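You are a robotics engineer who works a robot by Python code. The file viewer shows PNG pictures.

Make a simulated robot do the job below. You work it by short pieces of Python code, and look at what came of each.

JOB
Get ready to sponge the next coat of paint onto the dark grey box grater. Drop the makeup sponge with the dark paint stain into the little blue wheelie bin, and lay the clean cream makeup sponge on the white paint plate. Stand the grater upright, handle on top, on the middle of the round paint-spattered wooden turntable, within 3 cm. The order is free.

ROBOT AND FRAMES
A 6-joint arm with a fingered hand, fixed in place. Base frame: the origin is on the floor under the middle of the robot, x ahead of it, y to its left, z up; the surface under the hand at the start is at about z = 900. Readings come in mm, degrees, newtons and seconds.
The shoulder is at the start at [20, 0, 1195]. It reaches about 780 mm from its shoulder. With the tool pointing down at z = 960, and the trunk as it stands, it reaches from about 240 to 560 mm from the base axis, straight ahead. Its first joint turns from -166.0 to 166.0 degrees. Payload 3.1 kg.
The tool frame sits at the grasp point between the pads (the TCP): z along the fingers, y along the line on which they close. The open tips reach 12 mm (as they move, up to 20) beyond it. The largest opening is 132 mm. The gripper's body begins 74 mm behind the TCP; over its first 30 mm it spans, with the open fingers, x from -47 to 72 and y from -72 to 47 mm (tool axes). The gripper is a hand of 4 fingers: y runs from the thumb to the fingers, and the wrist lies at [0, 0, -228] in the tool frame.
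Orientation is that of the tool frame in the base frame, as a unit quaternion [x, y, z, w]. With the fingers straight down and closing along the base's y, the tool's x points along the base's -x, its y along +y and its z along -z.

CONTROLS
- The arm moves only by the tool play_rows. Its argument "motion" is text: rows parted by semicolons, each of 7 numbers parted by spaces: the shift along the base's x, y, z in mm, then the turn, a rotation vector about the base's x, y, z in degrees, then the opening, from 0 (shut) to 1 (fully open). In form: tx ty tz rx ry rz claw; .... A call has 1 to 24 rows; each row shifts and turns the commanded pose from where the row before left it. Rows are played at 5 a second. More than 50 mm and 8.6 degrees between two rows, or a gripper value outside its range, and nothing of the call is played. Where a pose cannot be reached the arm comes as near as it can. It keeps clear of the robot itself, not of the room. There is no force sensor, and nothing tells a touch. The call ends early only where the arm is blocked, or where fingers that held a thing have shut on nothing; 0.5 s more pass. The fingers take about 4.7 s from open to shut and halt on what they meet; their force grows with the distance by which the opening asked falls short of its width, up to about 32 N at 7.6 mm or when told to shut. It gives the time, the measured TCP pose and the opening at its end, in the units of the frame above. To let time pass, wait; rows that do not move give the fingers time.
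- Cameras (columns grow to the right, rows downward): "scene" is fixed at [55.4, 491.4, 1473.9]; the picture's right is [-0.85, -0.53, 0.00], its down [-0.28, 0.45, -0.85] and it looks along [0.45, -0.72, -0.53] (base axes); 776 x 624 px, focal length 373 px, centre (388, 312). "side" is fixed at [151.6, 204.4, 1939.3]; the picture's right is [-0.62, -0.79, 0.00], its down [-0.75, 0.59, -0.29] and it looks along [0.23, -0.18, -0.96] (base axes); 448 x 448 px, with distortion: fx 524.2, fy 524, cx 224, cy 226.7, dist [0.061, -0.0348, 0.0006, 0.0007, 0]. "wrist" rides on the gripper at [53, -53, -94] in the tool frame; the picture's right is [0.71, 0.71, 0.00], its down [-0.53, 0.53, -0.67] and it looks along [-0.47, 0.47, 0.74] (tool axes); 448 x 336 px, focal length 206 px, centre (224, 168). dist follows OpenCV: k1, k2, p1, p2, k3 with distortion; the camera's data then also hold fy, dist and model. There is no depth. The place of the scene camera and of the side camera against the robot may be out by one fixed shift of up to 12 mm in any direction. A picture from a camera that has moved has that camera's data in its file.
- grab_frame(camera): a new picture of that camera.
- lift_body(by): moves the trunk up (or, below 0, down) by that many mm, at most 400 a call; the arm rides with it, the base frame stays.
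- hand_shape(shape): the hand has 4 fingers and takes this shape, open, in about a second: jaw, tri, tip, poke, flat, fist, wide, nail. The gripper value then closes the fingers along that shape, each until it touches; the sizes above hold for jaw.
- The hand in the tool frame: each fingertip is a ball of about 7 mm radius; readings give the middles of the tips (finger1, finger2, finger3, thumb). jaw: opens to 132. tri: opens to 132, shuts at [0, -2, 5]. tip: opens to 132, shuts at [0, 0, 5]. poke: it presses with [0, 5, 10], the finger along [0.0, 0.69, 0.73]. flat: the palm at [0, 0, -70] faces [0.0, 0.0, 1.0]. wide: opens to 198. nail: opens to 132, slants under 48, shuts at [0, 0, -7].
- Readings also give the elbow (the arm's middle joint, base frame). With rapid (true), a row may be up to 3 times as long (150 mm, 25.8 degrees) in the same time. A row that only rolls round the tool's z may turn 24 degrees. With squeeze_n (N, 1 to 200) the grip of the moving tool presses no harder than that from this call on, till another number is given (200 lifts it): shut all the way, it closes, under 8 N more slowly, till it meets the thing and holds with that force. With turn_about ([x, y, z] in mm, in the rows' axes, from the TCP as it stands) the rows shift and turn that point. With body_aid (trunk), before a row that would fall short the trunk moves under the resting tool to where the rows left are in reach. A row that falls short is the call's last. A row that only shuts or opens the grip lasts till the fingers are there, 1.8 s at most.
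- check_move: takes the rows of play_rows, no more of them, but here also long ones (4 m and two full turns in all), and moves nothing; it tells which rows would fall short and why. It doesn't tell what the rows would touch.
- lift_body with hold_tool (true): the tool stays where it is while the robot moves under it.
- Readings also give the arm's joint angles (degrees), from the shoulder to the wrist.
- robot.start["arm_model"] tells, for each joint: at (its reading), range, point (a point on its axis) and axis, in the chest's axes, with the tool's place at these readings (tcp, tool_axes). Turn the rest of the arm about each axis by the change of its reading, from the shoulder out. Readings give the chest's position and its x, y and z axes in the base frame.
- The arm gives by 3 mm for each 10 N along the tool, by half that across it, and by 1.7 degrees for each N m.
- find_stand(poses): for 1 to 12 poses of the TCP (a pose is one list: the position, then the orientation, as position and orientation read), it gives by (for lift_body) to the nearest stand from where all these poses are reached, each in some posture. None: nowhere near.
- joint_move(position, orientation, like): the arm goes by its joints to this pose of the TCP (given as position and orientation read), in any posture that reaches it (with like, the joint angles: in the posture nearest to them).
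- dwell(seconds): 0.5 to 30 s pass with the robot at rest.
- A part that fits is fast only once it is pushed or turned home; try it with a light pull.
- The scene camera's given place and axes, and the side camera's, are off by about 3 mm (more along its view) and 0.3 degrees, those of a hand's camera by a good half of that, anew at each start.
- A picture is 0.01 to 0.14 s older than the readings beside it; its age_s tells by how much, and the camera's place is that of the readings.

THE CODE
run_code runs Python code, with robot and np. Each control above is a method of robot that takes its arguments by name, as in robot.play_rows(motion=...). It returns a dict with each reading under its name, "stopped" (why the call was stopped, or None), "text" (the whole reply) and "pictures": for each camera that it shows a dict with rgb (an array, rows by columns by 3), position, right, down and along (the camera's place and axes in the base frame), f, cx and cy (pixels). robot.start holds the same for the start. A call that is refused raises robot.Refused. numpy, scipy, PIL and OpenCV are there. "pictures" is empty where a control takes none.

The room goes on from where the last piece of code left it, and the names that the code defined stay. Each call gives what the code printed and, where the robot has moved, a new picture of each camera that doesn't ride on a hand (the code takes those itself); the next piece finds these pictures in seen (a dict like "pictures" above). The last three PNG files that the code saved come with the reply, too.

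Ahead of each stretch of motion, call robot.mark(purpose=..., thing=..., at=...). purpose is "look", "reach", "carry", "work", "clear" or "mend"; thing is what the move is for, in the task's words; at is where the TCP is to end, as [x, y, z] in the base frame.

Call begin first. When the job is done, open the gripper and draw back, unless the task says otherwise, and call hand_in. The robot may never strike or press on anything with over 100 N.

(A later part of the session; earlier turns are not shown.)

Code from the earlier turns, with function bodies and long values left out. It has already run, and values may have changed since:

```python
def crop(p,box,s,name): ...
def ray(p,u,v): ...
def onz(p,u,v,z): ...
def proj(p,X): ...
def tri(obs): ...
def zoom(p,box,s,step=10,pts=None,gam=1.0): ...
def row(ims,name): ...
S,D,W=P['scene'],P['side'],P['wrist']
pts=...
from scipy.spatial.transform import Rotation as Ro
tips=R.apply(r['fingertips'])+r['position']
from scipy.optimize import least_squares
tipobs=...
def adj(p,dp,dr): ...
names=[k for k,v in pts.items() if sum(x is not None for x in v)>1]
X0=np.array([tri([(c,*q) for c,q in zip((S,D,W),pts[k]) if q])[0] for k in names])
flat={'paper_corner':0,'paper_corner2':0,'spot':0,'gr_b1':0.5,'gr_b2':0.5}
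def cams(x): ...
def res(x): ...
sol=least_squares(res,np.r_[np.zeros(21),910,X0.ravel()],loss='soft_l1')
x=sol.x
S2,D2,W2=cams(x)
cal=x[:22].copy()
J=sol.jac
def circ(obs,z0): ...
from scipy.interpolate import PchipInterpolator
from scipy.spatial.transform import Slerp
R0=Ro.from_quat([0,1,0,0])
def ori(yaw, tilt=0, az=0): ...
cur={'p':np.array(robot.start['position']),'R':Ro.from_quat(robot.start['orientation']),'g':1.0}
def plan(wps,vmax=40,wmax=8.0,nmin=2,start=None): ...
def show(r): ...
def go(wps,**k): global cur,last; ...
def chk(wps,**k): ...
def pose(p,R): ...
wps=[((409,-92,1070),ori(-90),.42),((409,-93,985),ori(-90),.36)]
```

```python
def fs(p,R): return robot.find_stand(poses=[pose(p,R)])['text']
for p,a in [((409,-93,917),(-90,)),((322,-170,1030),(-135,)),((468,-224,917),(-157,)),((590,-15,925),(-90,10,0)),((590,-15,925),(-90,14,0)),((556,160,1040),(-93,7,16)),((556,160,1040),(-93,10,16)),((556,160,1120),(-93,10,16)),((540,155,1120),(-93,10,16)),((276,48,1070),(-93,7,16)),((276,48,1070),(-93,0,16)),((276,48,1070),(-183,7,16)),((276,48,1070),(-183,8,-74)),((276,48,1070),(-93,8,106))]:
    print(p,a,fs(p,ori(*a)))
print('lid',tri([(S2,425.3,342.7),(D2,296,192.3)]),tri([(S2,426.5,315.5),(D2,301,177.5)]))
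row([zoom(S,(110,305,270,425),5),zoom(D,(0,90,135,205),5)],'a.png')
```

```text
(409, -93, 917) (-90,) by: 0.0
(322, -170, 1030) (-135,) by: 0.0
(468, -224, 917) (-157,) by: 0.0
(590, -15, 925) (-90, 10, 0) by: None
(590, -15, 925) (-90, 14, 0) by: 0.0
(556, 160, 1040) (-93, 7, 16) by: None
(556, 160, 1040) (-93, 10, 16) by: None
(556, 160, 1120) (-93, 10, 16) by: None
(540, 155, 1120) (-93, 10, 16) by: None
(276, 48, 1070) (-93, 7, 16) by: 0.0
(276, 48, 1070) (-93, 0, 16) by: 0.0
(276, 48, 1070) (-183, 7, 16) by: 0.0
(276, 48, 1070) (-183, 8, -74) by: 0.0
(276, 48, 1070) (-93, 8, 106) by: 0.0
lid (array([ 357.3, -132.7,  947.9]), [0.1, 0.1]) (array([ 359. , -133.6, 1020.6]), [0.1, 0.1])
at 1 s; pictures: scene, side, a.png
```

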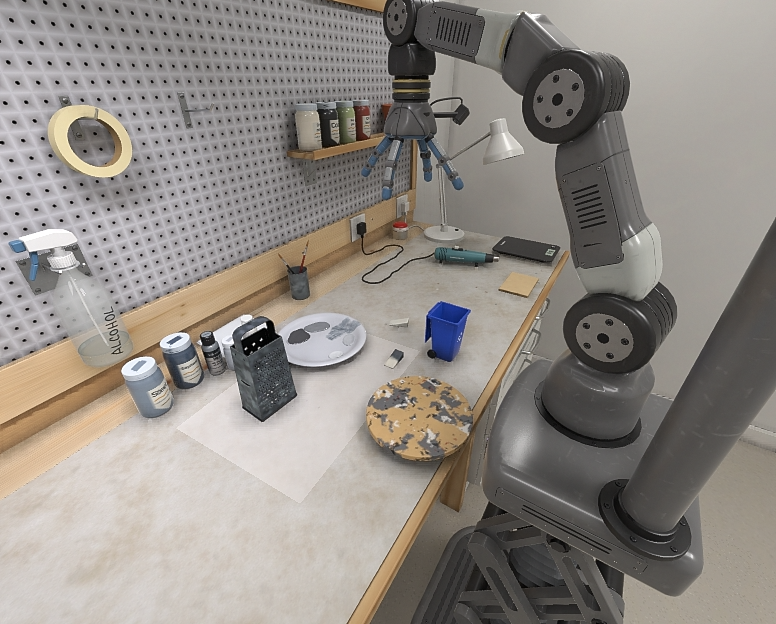

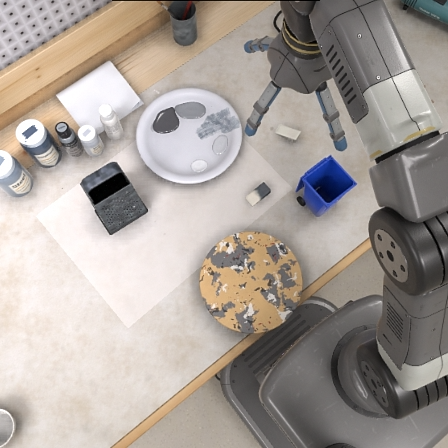

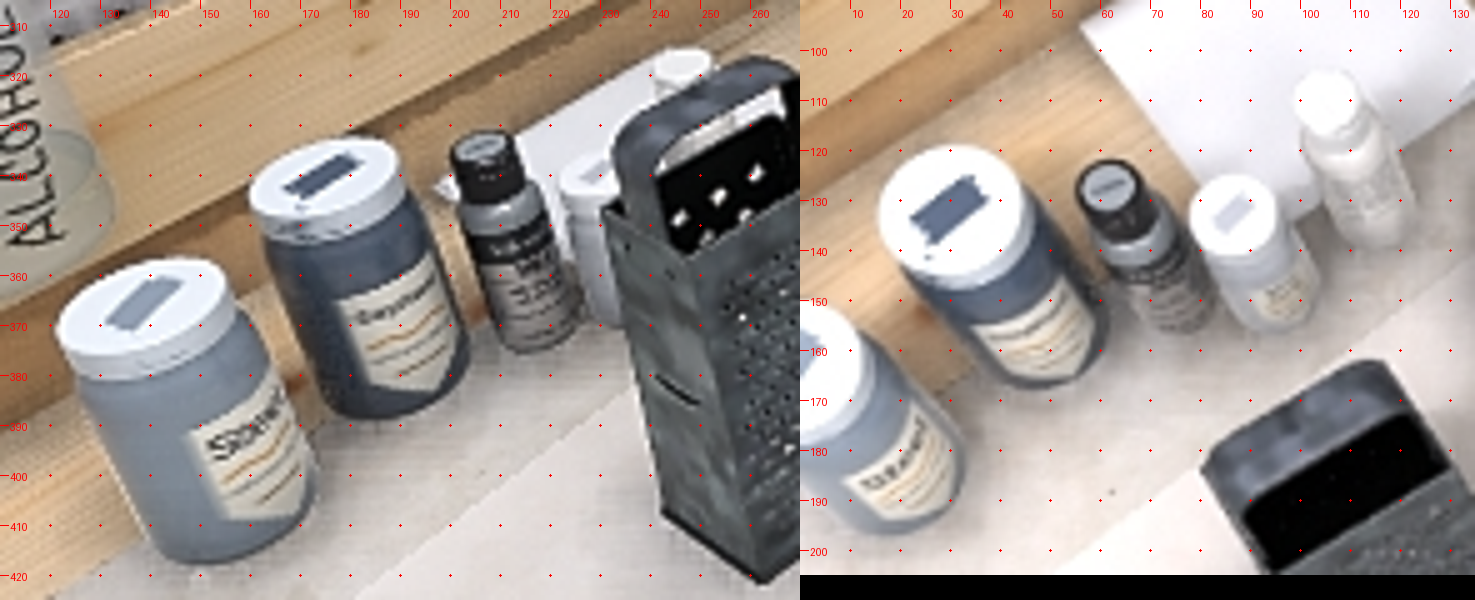

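```python
for n,s,d in [('jar',(174.5,340),(30,132)),('blk',(206.5,334.3),(61.5,127.3)),('wh',(246.5,317.5),(104.5,109.5))]: print(n,tri([(S2,*s),(D2,*d)]))
go([((409,-92,1070),ori(-90),.42),((409.5,-93,985),ori(-90),.36)])
def wrist():
    r=robot.grab_frame(camera='wrist');return r['pictures']['wrist']
W3=wrist();print({a:b for a,b in W3.items() if a!='rgb'})
XX=dict(zip(names,x[22:].reshape(-1,3)))
zoom(W3,(0,0,448,336),3,step=20,pts=[XX[k] for k in XX if k.startswith(('dirty','clean','spot','paper_corner'))]).save('a.png')
```

```text
jar (array([ 749. ,  210.2, 1015.4]), [0.3, 0.3])
blk (array([ 726.3,  157. , 1006.1]), [0.4, 0.4])
wh (array([ 706.1,   70. , 1007.6]), [0.9, 0.9])
{'stopped': None, 'time': 5.1, 'position': [405.6, -92.4, 985.0], 'orientation': [0.707, 0.708, -0.002, 0.0], 'opening': 48.7, 'fingertips': [[93.1, -0.1, -7.0], [-0.3, 31.0, 5.2], [-95.6, 0.5, -10.4], [0.2, -29.6, 4.8]], 'joint angles': [13.5, 37.0, 0.0, 101.2, -0.2, 41.8, -13.5], 'chest position': [1.9, 0.7, 1194.0]}
rows 15 err [-3.9  0.6  0. ]
{'position': array([ 355.2,  -41. , 1079.4]), 'right': array([ 0.7052,  0.709 , -0.0029]), 'down': array([ 0.5289, -0.5233,  0.6681]), 'along': array([ 0.4721, -0.4727, -0.7441]), 'f': 206.5, 'cx': 224.0, 'cy': 168.0, 'age_s': 0.127}
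at 5 s; pictures: scene, side, a.png
```

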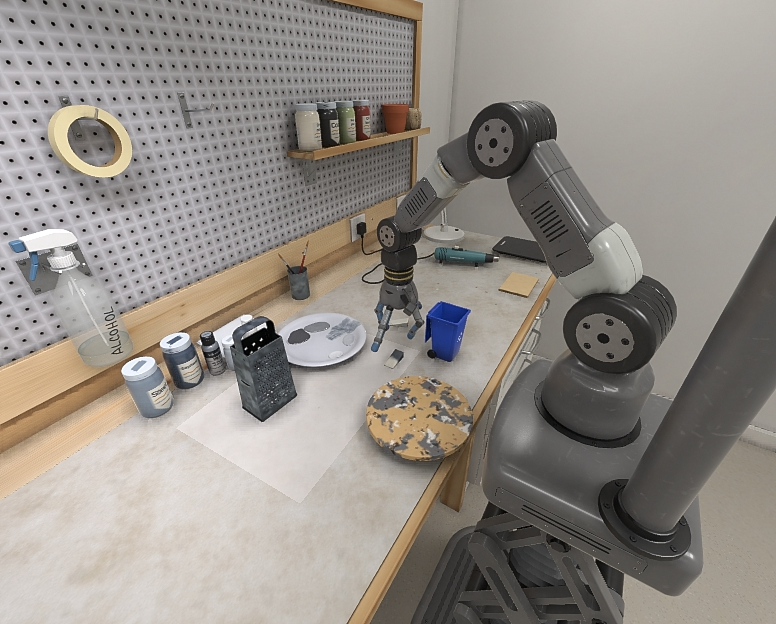

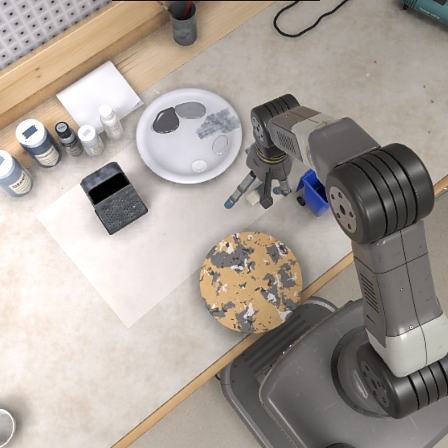

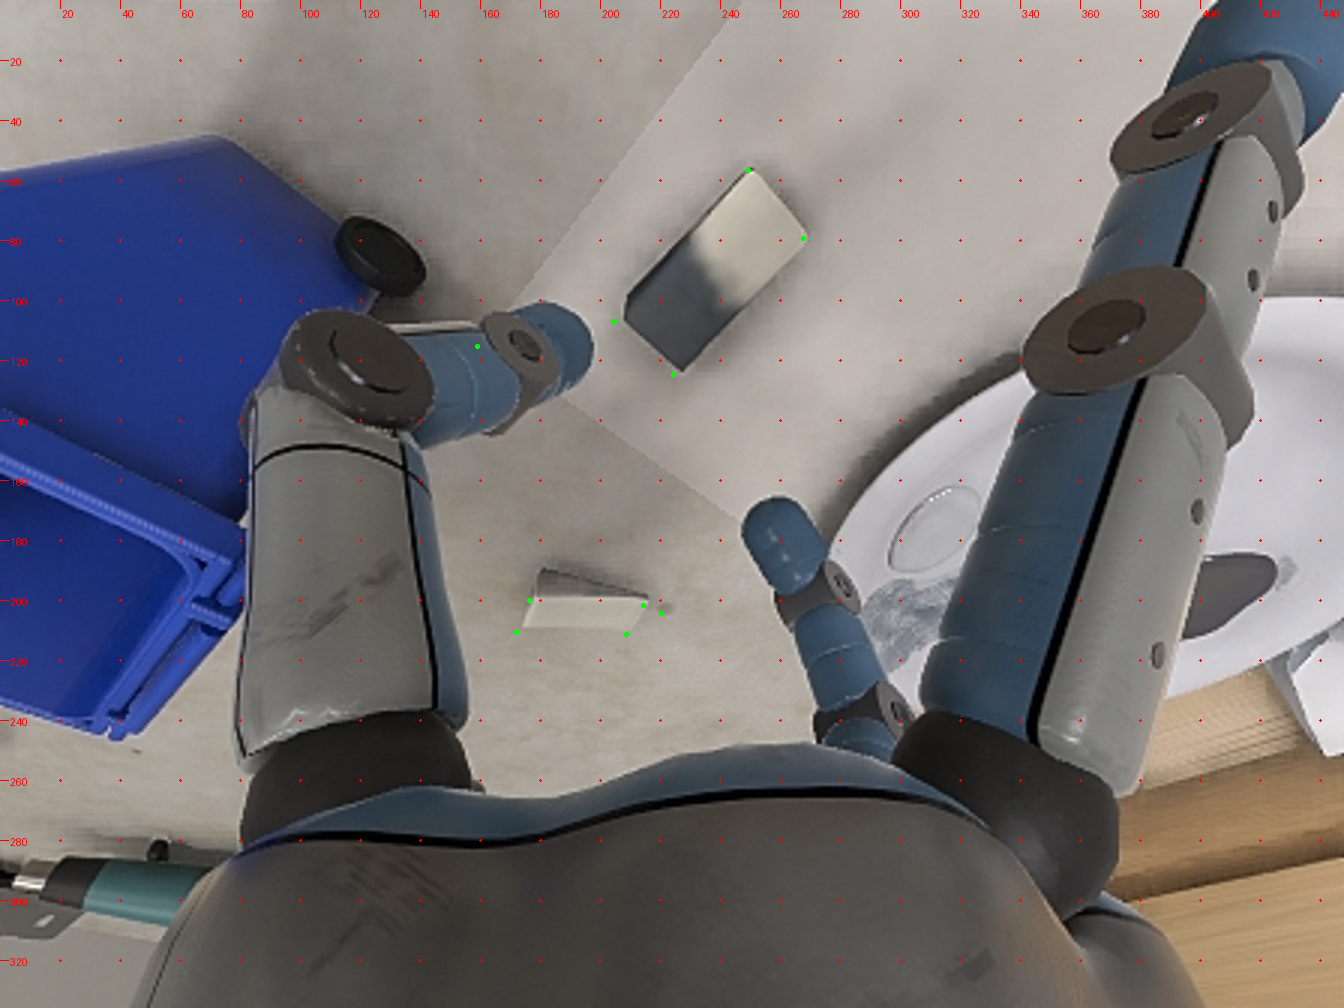

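```python
r3=robot.grab_frame(camera='wrist');show(r3);W3=r3['pictures']['wrist']
def tipsof(r): return Ro.from_quat(r['orientation']).apply(r['fingertips'])+r['position']
tips3=tipsof(r3)
def fixed(seen):
    a=dict(S2);a['rgb']=seen['scene']['rgb'];b=dict(D2);b['rgb']=seen['side']['rgb'];return a,b
S3,D3=fixed(seen)
row([zoom(W3,(195,45,280,135),9),zoom(W3,(160,175,235,220),9)],'a.png')
row([zoom(S3,(360,300,430,375),10,pts=tips3),zoom(D3,(215,160,300,220),9,pts=tips3)],'b.png')
```

```text
Traceback (most recent call last):
  File "code9", line 2, in <module>
    r3=robot.grab_frame(camera='wrist');show(r3);W3=r3['pictures']['wrist']
                                        ~~~~^^^^
  File "code6", line 23, in show
    def show(r): print({k:r[k] for k in('stopped','time','position','orientation','opening','fingertips','joint angles','chest position')})
                          ~^^^
KeyError: 'time'
at 5 s; pictures: none, as the robot has not moved
```

```python
print(r3.keys(),r3['text']);W3=r3['pictures']['wrist'];print(W3['position'])
def tipsof(r): return Ro.from_quat(r['orientation']).apply(r['fingertips'])+r['position']
tips3=tipsof(last)
def fixed(seen):
    a=dict(S2);a['rgb']=seen['scene']['rgb'];b=dict(D2);b['rgb']=seen['side']['rgb'];return a,b
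def both(): return fixed({c:robot.grab_frame(camera=c)['pictures'][c] for c in('scene','side')})
S3,D3=both()
row([zoom(W3,(195,45,280,135),9),zoom(W3,(160,175,235,220),9)],'a.png')
row([zoom(S3,(360,300,430,375),10,pts=tips3),zoom(D3,(215,160,300,220),9,pts=tips3)],'b.png')
```

```text
dict_keys(['stopped', 'text', 'taken', 'pictures']) taken
[ 355.2  -41.  1079.4]
at 5 s; pictures: a.png, b.png
```

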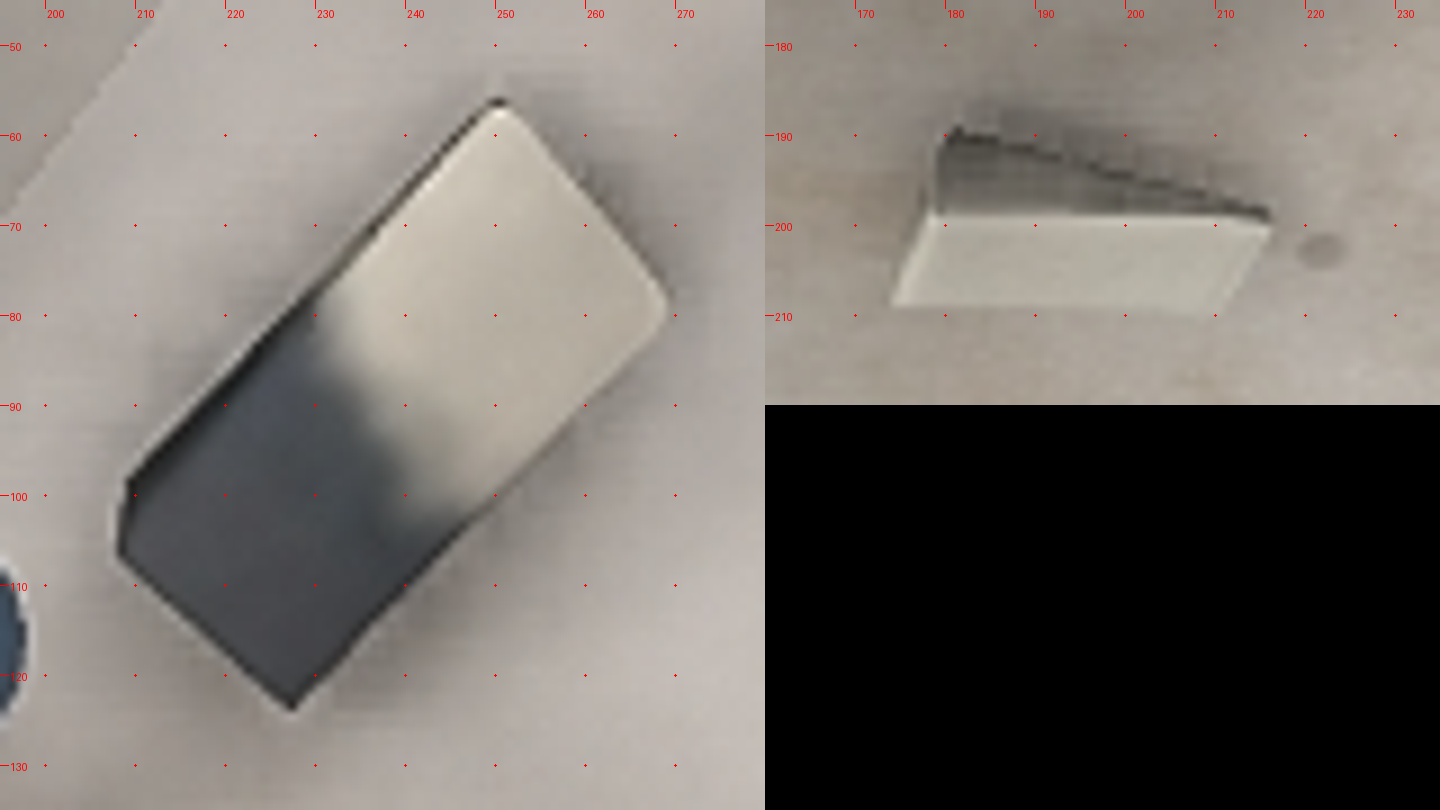

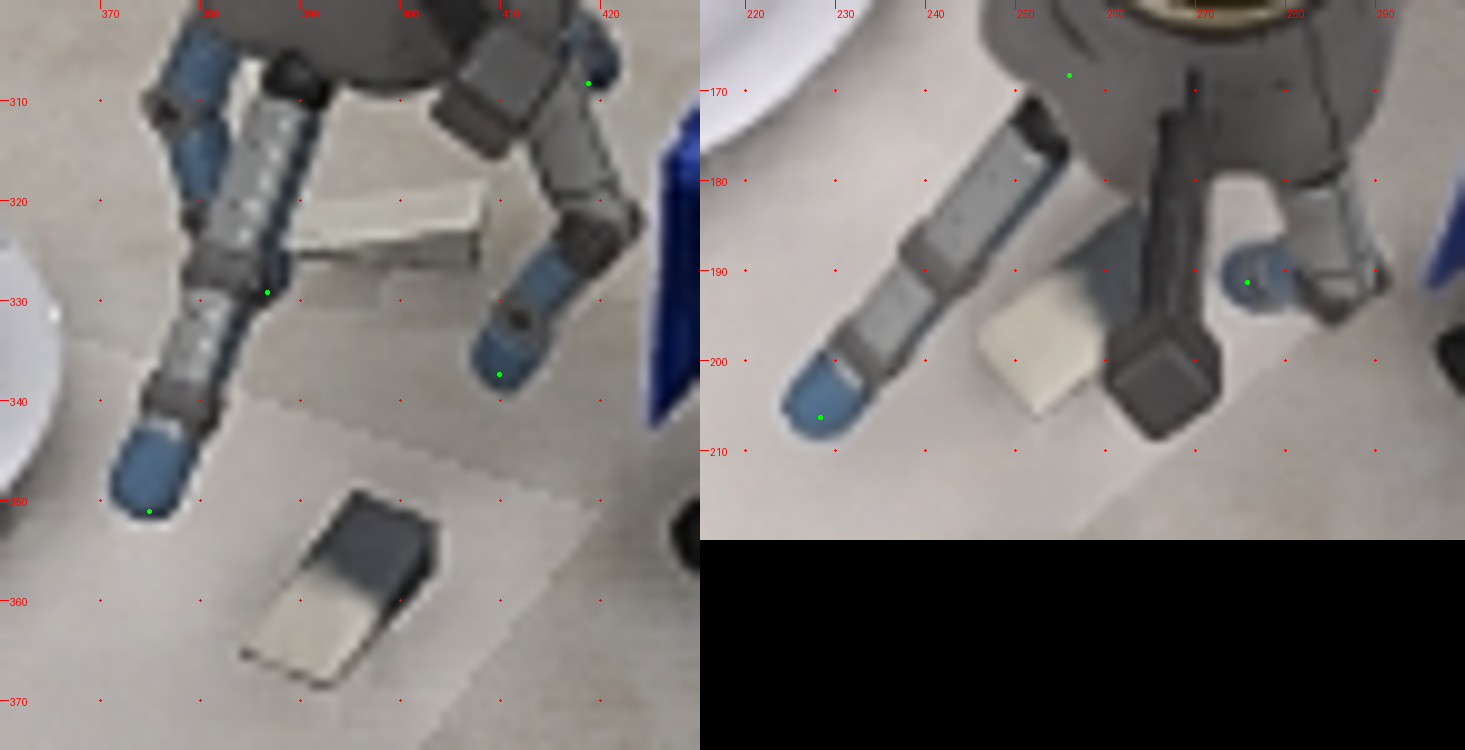

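```python
obs={k:[(c,q) for c,q in zip(('S','D','W'),v) if q] for k,v in pts.items() if sum(a is not None for a in v)>1}
for k,q in {'dirty_thinA':(270,79.5),'dirty_thinB':(250.3,56),'dirty_thickA':(227.3,124.3),'dirty_thickB':(207.7,106.7),'clean_thinA':(216.5,199.7),'clean_thinB':(210,210),'clean_thickA':(178.3,198.7),'clean_thickB':(173.8,209),'spot':(221.7,202.8)}.items(): obs[k].append(('W3',q))
obs['dirty_bot']=[('W3',(209,98.3)),('S',(403.6,357))]; obs['clean_bot']=[('W3',(180,189.3)),('S',(407.5,327)),('D',(294.7,142))]
flat.update(dirty_bot=.3,clean_bot=0)
Ws={'W':W,'W3':W3}
def wadj(p,dp,dr):
    M=np.array([p['right'],p['down'],p['along']]).T;return adj(p,M@dp,M@dr)
tcp3=W3['position']-Ro.from_quat(last['orientation']).apply([53,-53,-94]);t3=tips3-last['position']+tcp3
known=[(c,tips[j],q) for c,j,q in tipobs]+[('S',t3[0],(374.8,348.2)),('S',t3[3],(410.5,335.7)),('S',t3[2],(419,306)),('D',t3[0],(228.5,204.5)),('D',t3[3],(276.7,190.7))]
def solve():
    global XX,ZT,S2,D2,wc
    ks=list(obs)
    def C(x): return {'S':adj(S,x[0:3]+x[3:6],x[6:9]),'D':adj(D,x[0:3]+x[9:12],x[12:15]),**{k:wadj(p,x[15:18],x[18:21]) for k,p in Ws.items()}}
    x0=np.r_[cal[:15],np.zeros(6),905];c0=C(x0);X0=np.array([tri([(c0[c],*q) for c,q in obs[k]])[0] for k in ks])
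    def f(x):
        c=C(x);r=[x[0:3]/8,x[3:6]/2.5,x[6:9]/.25,x[9:12]/2.5,x[12:15]/.25,x[15:18]/1.5,x[18:21]/.15]
        for k,Xi in zip(ks,x[22:].reshape(-1,3)):
            for n,q in obs[k]: r.append((proj(c[n],Xi)-q)/(1.5 if k=='paper_corner2' else .6))
            if k in flat:r.append([(Xi[2]-x[21]-flat[k])/.5])
        for n,Xk,q in known:r.append((proj(c[n],Xk)-q)/.8)
        return np.concatenate(r)
    s=least_squares(f,np.r_[x0,X0.ravel()],loss='soft_l1');x=s.x
    XX=dict(zip(ks,x[22:].reshape(-1,3)));ZT=x[21];c=C(x);S2,D2=c['S'],c['D'];wc=x[15:21]
    print(x[:21].reshape(-1,3).round(2).tolist(),ZT,s.cost,np.sqrt(np.linalg.inv(s.jac.T@s.jac)[21,21]))
    for k in ks:print(k,XX[k].round(1))
solve()
```

```text
[[5.03, 4.18, -11.08], [-0.13, 0.32, -0.81], [0.31, 0.03, 0.1], [0.56, 0.04, 0.14], [-0.01, 0.07, 0.04], [-0.87, -0.04, 0.51], [-0.09, -0.12, -0.01]] 901.4955133651433 16.21309349041988 1.8572067932822591
paper_corner [ 378.3 -149.1  901.5]
paper_corner2 [354.5 286.4 901.5]
spot [ 510.8 -202.8  901.5]
dirty_thinA [423.4 -57.8 902.7]
dirty_thinB [398.8 -57.9 902.8]
dirty_thickA [ 422.3 -106.4  917.3]
dirty_thickB [ 399.  -106.2  917.6]
clean_thinA [ 498.3 -200.3  904.7]
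clean_thinB [ 508.  -223.1  904.2]
clean_thickA [ 453.4 -219.3  918.2]
clean_thickB [ 462.9 -242.2  916.4]
gr_b1 [524.1 119.  902. ]
gr_b2 [529.2 207.9 902.1]
gr_t1 [ 531.4  126.4 1054.2]
gr_t2 [ 535.6  199.1 1055.3]
gr_t3 [ 585.7  197.  1053.6]
gr_t4 [ 579.4  122.1 1054.2]
bin1 [ 359.5 -207.5 1018.6]
bin2 [ 285.5 -207.2 1019.1]
bin3 [ 286.7 -136.5 1017.5]
bin4 [ 357.1 -133.3 1019.4]
dirty_bot [ 399.1 -105.9  901.9]
clean_bot [ 454.5 -221.3  901.5]
at 5 s; pictures: none, as the robot has not moved
```

```python
robot.mark(purpose='reach',thing='makeup sponge with the dark paint stain',at=[411,-96,915.5])
go([((412,-95.3,950),ori(-90),.34),((412,-95.5,915.5),ori(-90),.32)],vmax=20)
Wa=wrist();print(Wa['position'])
def grip(g,n=1,**k):
    global last
    last=robot.play_rows(motion=';'.join(['0 0 0 0 0 0 %.3f'%g]*n),**k);cur['g']=g;show(last);return last
grip(0,squeeze_n=5)
Wb=wrist()
row([zoom(Wa,(100,60,340,260),3.3,step=20),zoom(Wb,(100,60,340,260),3.3,step=20)],'a.png')
```

```text
{'stopped': None, 'time': 6.4, 'position': [410.5, -95.3, 917.5], 'orientation': [0.707, 0.708, -0.002, 0.0], 'opening': 42.2, 'fingertips': [[93.3, 1.0, -7.0], [-0.1, 27.8, 4.9], [-91.8, -0.2, -5.6], [0.2, -27.8, 4.8]], 'joint angles': [13.9, 47.8, 0.0, 99.4, -0.2, 32.9, -13.8], 'chest position': [2.1, 0.6, 1194.0]}
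rows 4 err [-1.5  0.2  2. ]
[ 357.5  -43.9 1009.5]
{'stopped': None, 'time': 8.7, 'position': [409.8, -95.7, 917.3], 'orientation': [0.707, 0.708, -0.002, 0.0], 'opening': 0.1, 'fingertips': [[88.6, 0.8, -2.1], [0.0, 8.3, 7.1], [-86.7, -0.2, -0.8], [0.3, -8.7, 6.5]], 'joint angles': [13.9, 47.7, 0.0, 99.4, -0.2, 33.0, -13.8], 'chest position': [1.9, 0.7, 1194.0]}
at 9 s; pictures: scene, side, a.png
```

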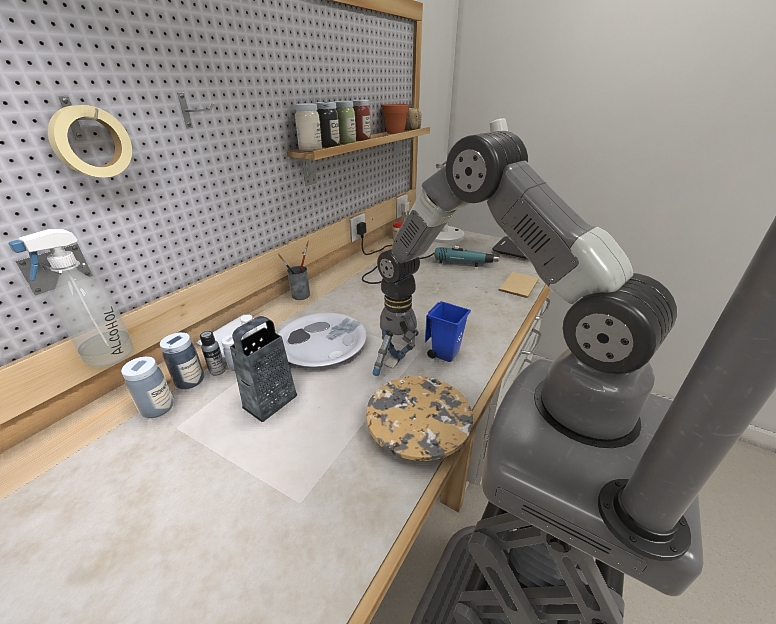

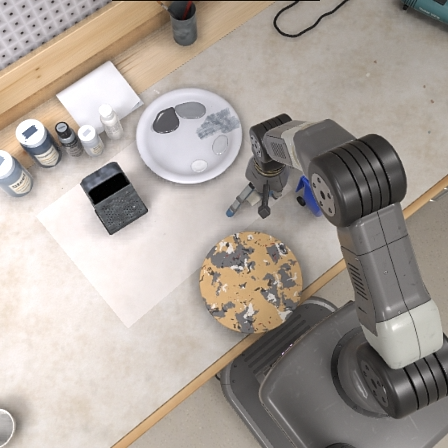

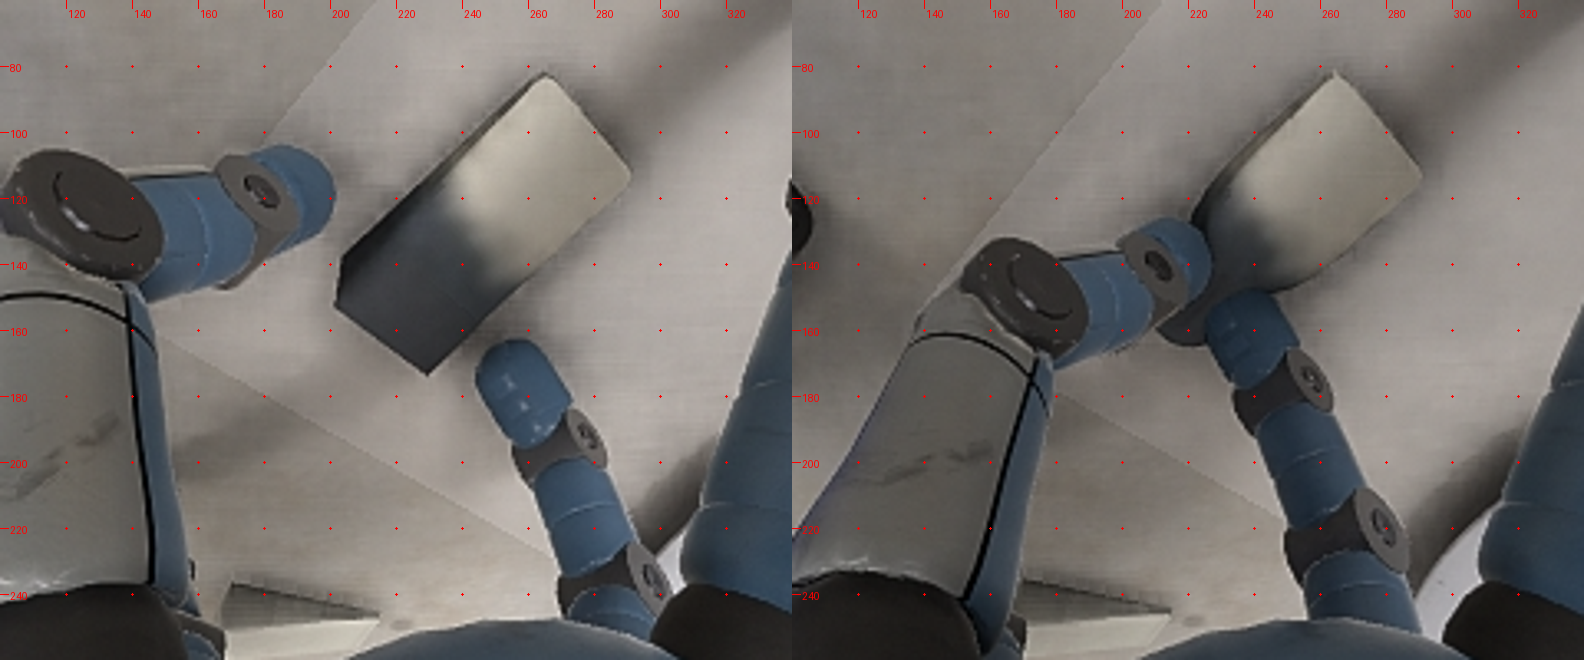

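```python
robot.mark(purpose='carry',thing='makeup sponge with the dark paint stain',at=[315,-178,1032])
go([((412,-95.5,975),ori(-90),0),((402,-103,1050),ori(-94),0),((350,-150,1066),ori(-122),0),((316,-178,1048),ori(-135),0),((316,-178,1032),ori(-135),0)],vmax=28)
Wc=wrist();Sc,Dc=both()
binp=[XX['bin%d'%i] for i in(1,2,3,4)]
row([zoom(Wc,(0,0,448,336),2,step=40,pts=binp),zoom(Sc,(400,250,500,370),6)],'a.png')
```

```text
{'stopped': None, 'time': 11.7, 'position': [314.4, -180.1, 1030.6], 'orientation': [0.924, 0.383, -0.003, 0.001], 'opening': 0.1, 'fingertips': [[78.7, -0.2, 2.2], [-0.5, 7.0, 7.5], [-79.0, 0.0, 2.7], [-0.3, -7.1, 5.7]], 'joint angles': [31.2, 22.6, 0.0, 114.3, -0.5, 43.3, 14.1], 'chest position': [1.7, 0.4, 1194.0]}
rows 13 err [-1.6 -2.1 -1.4]
at 12 s; pictures: scene, side, a.png
```

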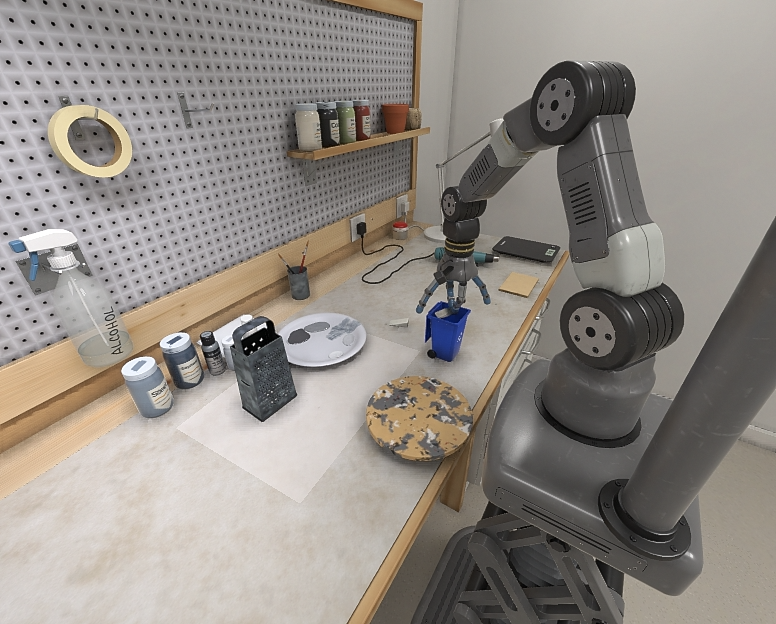

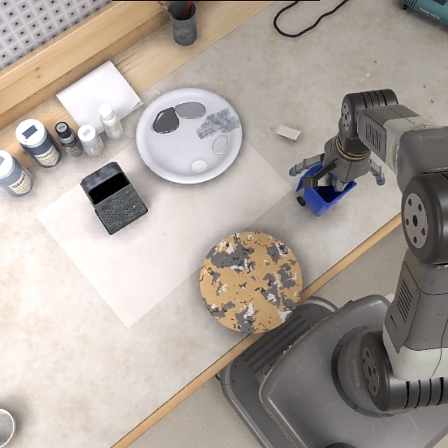

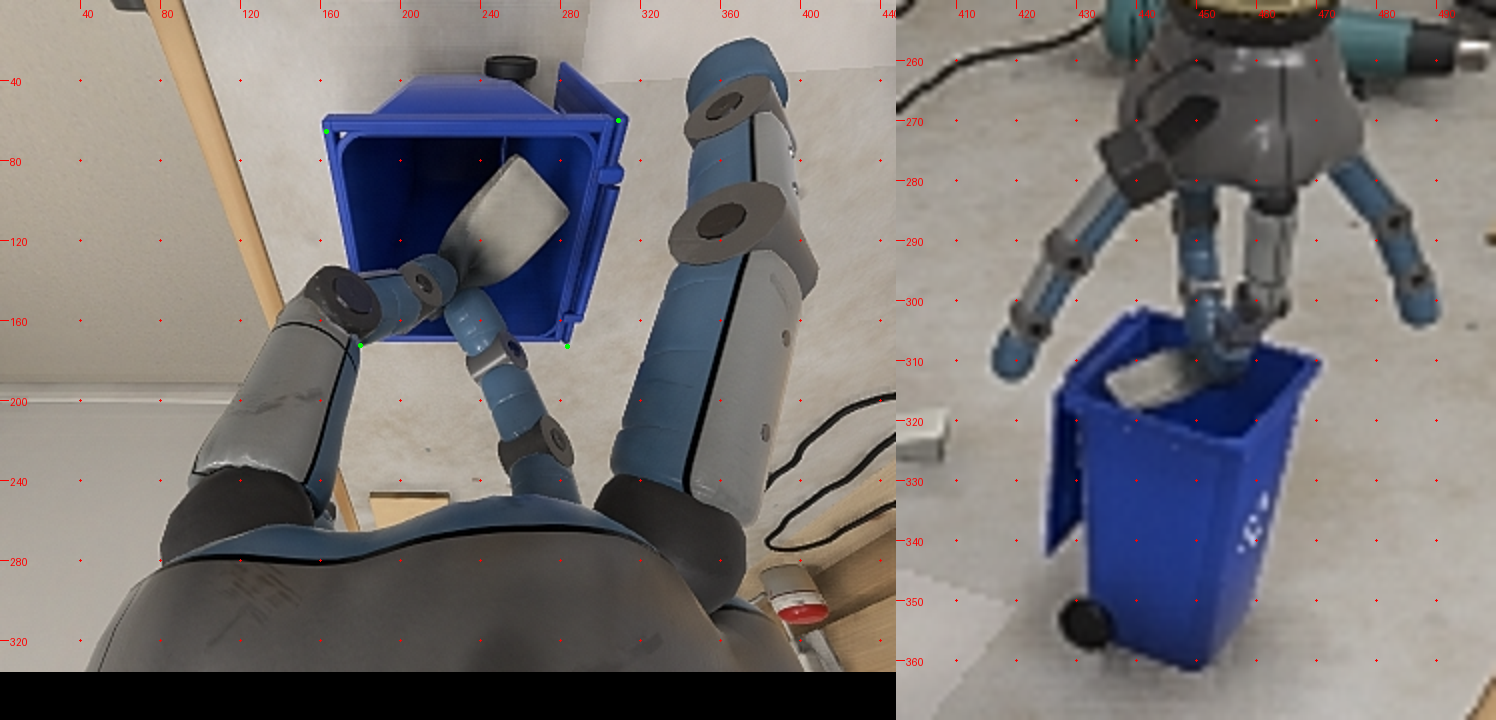

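```python
robot.mark(purpose='clear',thing='makeup sponge with the dark paint stain',at=[315,-178,1032])
grip(.25)
Wd=wrist()
zoom(Wd,(0,0,448,336),2.5,step=40,gam=.6).save('a.png')
a=(XX['clean_thinA']+XX['clean_thinB'])/2;b=(XX['clean_thickA']+XX['clean_thickB'])/2;u=(a-b)[:2];print(a,b,np.degrees(np.arctan2(u[1],u[0])),b[:2]+12*u/np.linalg.norm(u))
```

```text
{'stopped': None, 'time': 13.0, 'position': [314.5, -180.0, 1031.0], 'orientation': [0.923, 0.384, -0.003, 0.001], 'opening': 33.8, 'fingertips': [[95.9, -0.2, -8.8], [0.4, 22.7, 4.4], [-95.7, 0.0, -8.9], [0.2, -23.5, 5.7]], 'joint angles': [31.2, 22.6, 0.0, 114.3, -0.5, 43.3, 14.1], 'chest position': [1.6, 0.4, 1194.0]}
[ 503.14281304 -211.66360635  904.4253887 ] [ 458.17393714 -230.71501656  917.3117191 ] 22.960318320916564 [ 469.22324007 -226.03389437]
at 13 s; pictures: scene, side, a.png
```

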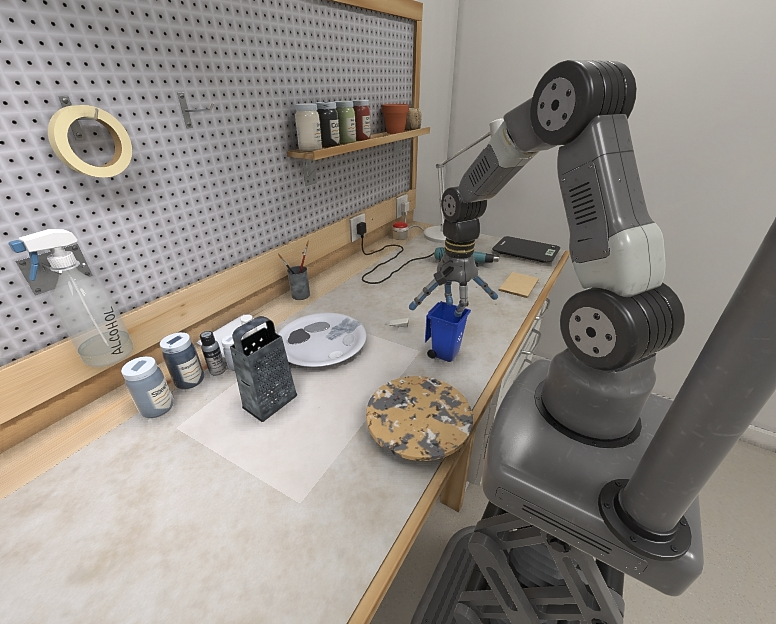

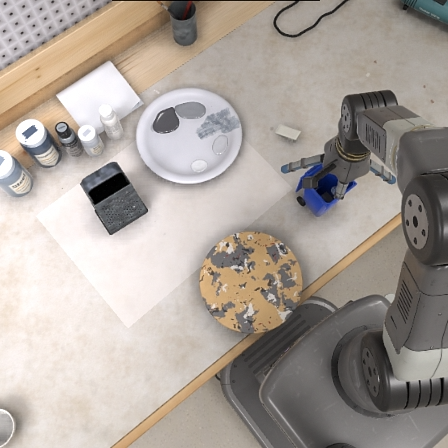

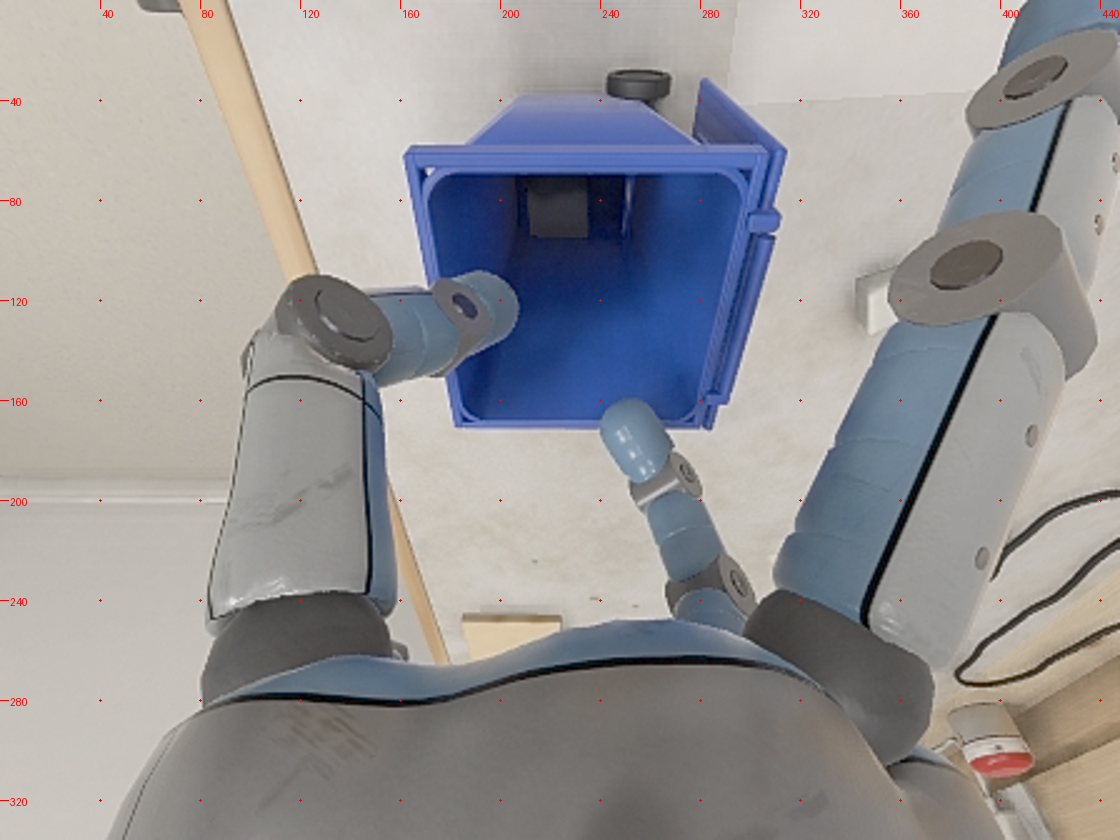

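```python
robot.mark(purpose='reach',thing='clean cream makeup sponge',at=[469,-226,916])
go([((325,-181,1058),ori(-136),.28),((410,-208,1056),ori(-149),.32),((464,-223,1005),ori(-157),.32),((470.5,-225,962),ori(-157),.32)],vmax=30)
We=wrist();Wf=wadj(We,wc[:3],wc[3:])
zoom(Wf,(150,40,320,210),6,pts=[XX[k] for k in XX if k.startswith(('clean','spot'))]).save('a.png')
print(We['position']-Ro.from_quat(last['orientation']).apply([53,-53,-94]))
```

```text
{'stopped': None, 'time': 15.4, 'position': [470.1, -227.0, 963.6], 'orientation': [0.98, 0.2, -0.003, 0.0], 'opening': 41.6, 'fingertips': [[95.9, -0.2, -8.8], [-0.2, 27.5, 4.6], [-95.7, 0.0, -8.9], [-0.2, -27.4, 6.3]], 'joint angles': [26.8, 59.6, 0.0, 61.7, -0.2, 58.7, 40.0], 'chest position': [2.2, 0.2, 1194.0]}
rows 10 err [-0.4 -2.   1.6]
[ 469.65423222 -227.94199342  962.3496299 ]
at 15 s; pictures: scene, side, a.png
```

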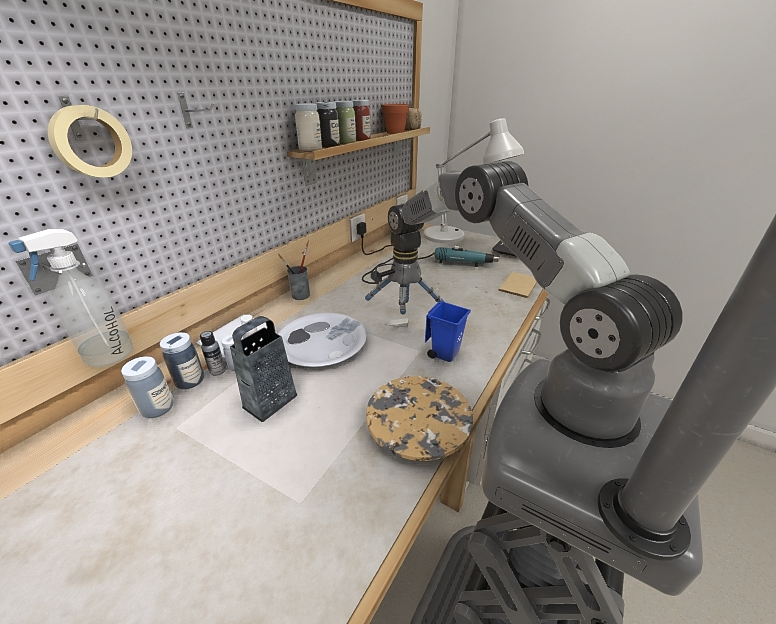

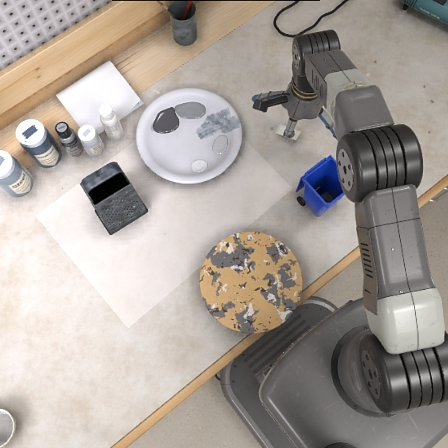

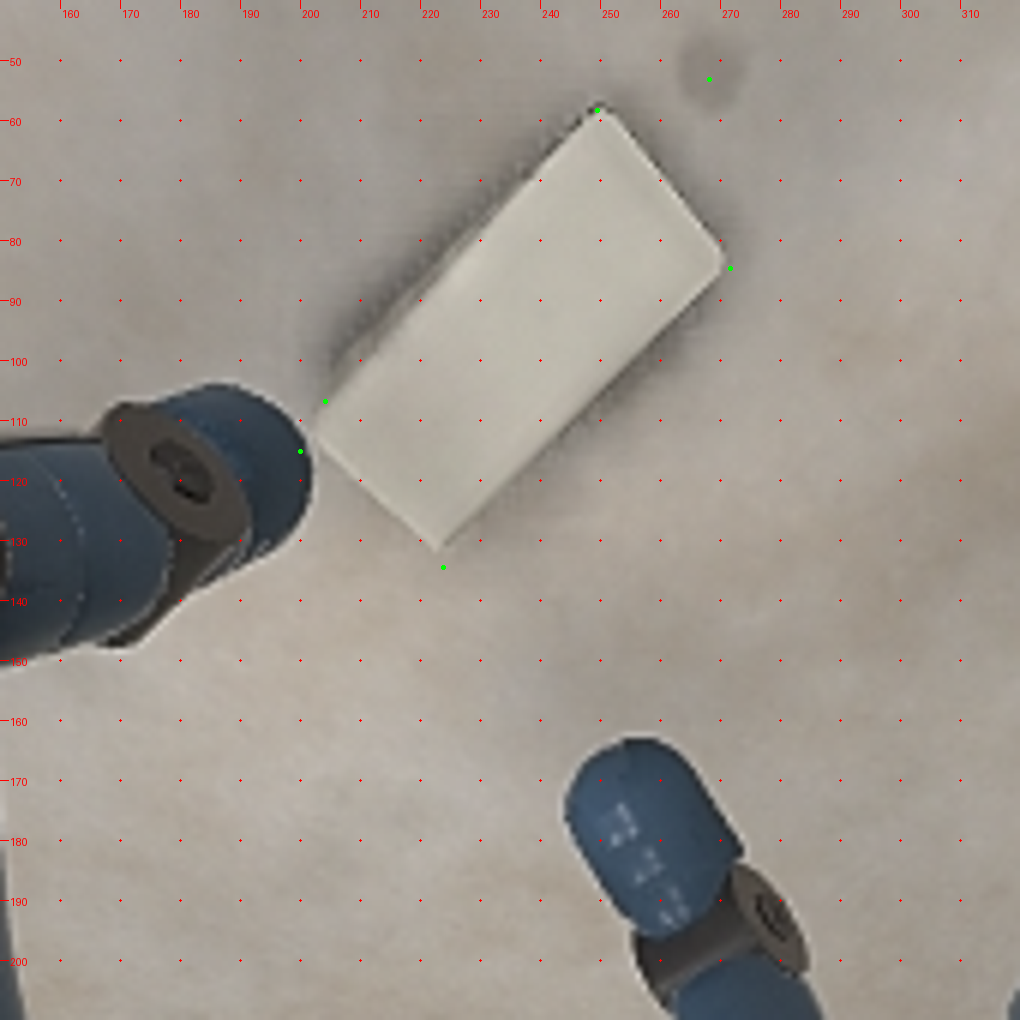

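```python
go([((470.7,-223.2,915),ori(-157),.32)],vmax=18)
grip(.07,squeeze_n=5)
Wg=wrist()
zoom(Wg,(100,40,340,260),4,step=20).save('a.png')
for n,s,d in [('pl_white',(335.7,355),(199,165.7)),('pl_grey',(348.5,339.7),(220,145)),('pl_dark',(302,328.7),(172.5,107)),('pl_smear',(331,340),(200.5,139)),('tt1',(384,391.5),(227.5,245)),('tt4',(392,442.3),(213.5,306.5)),('tt5',(437.3,408.3),(269.7,282.5)),('tt6',(453.5,434.7),(270.3,317.3))]:
    print(n,tri([(S2,*s),(D2,*d)]))
for t in (6,8,10):
    chk([((471,-222,955),ori(-157),.07),((520,-130,985),ori(-160,t/2,0),.07),((572,-22,960),ori(-162,t,0),.07),((578,-14,921),ori(-162,t,0),.07)],vmax=30)
u=np.array([np.cos(np.radians(18)),np.sin(np.radians(18)),0]);v=np.array([-u[1],u[0],0])
zoom(D2,(130,80,250,190),6,pts=[np.array([577,-15,906])+a*u+b*v for a in(-12,12,37) for b in(-12,12)]).save('b.png')
```

```text
{'stopped': None, 'time': 16.7, 'position': [469.4, -226.8, 916.0], 'orientation': [0.98, 0.2, -0.002, 0.001], 'opening': 41.6, 'fingertips': [[95.9, -0.2, -8.8], [-0.2, 27.5, 4.6], [-95.7, 0.0, -8.9], [-0.2, -27.4, 6.3]], 'joint angles': [26.7, 65.4, 0.0, 61.0, -0.2, 53.6, 40.2], 'chest position': [2.2, 0.2, 1194.0]}
rows 4 err [-1.3 -3.6  1. ]
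{'stopped': None, 'time': 18.0, 'position': [469.6, -227.2, 915.9], 'orientation': [0.98, 0.2, -0.002, 0.001], 'opening': 11.2, 'fingertips': [[88.8, 0.5, -3.9], [0.1, 10.7, 4.5], [-89.3, 0.1, -4.2], [-0.4, -9.2, 4.7]], 'joint angles': [26.7, 65.5, 0.0, 60.9, -0.2, 53.7, 40.2], 'chest position': [2.2, 0.2, 1194.0]}
pl_white (array([538.4, -25.2, 904.8]), [0.2, 0.2])
pl_grey (array([548.6, -89.1, 905.9]), [0.6, 0.6])
pl_dark (array([684.1, -64.4, 904.2]), [0.2, 0.2])
pl_smear (array([585.5, -65.1, 905.5]), [0.4, 0.4])
tt1 (array([359.7,  39.6, 932.2]), [0.2, 0.2])
tt4 (array([281.6, 135.1, 932.2]), [0.3, 0.3])
tt5 (array([251.2,  21.5, 930. ]), [0.0, 0.0])
tt6 (array([199.5,  63.2, 931.1]), [0.0, 0.0])
13 every row is in reach
fingertips at the last pose, as now bent (base frame): [[660.0, 12.0, 934.0], [580.0, -26.0, 918.0], [492.0, -43.0, 917.0], [574.0, -7.0, 917.0]]
13 every row is in reach
fingertips at the last pose, as now bent (base frame): [[660.0, 12.0, 937.0], [580.0, -26.0, 918.0], [492.0, -43.0, 914.0], [574.0, -7.0, 917.0]]
13 every row is in reach
fingertips at the last pose, as now bent (base frame): [[659.0, 12.0, 940.0], [581.0, -26.0, 918.0], [492.0, -43.0, 911.0], [574.0, -7.0, 917.0]]
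at 18 s; pictures: scene, side, a.png, b.png
```

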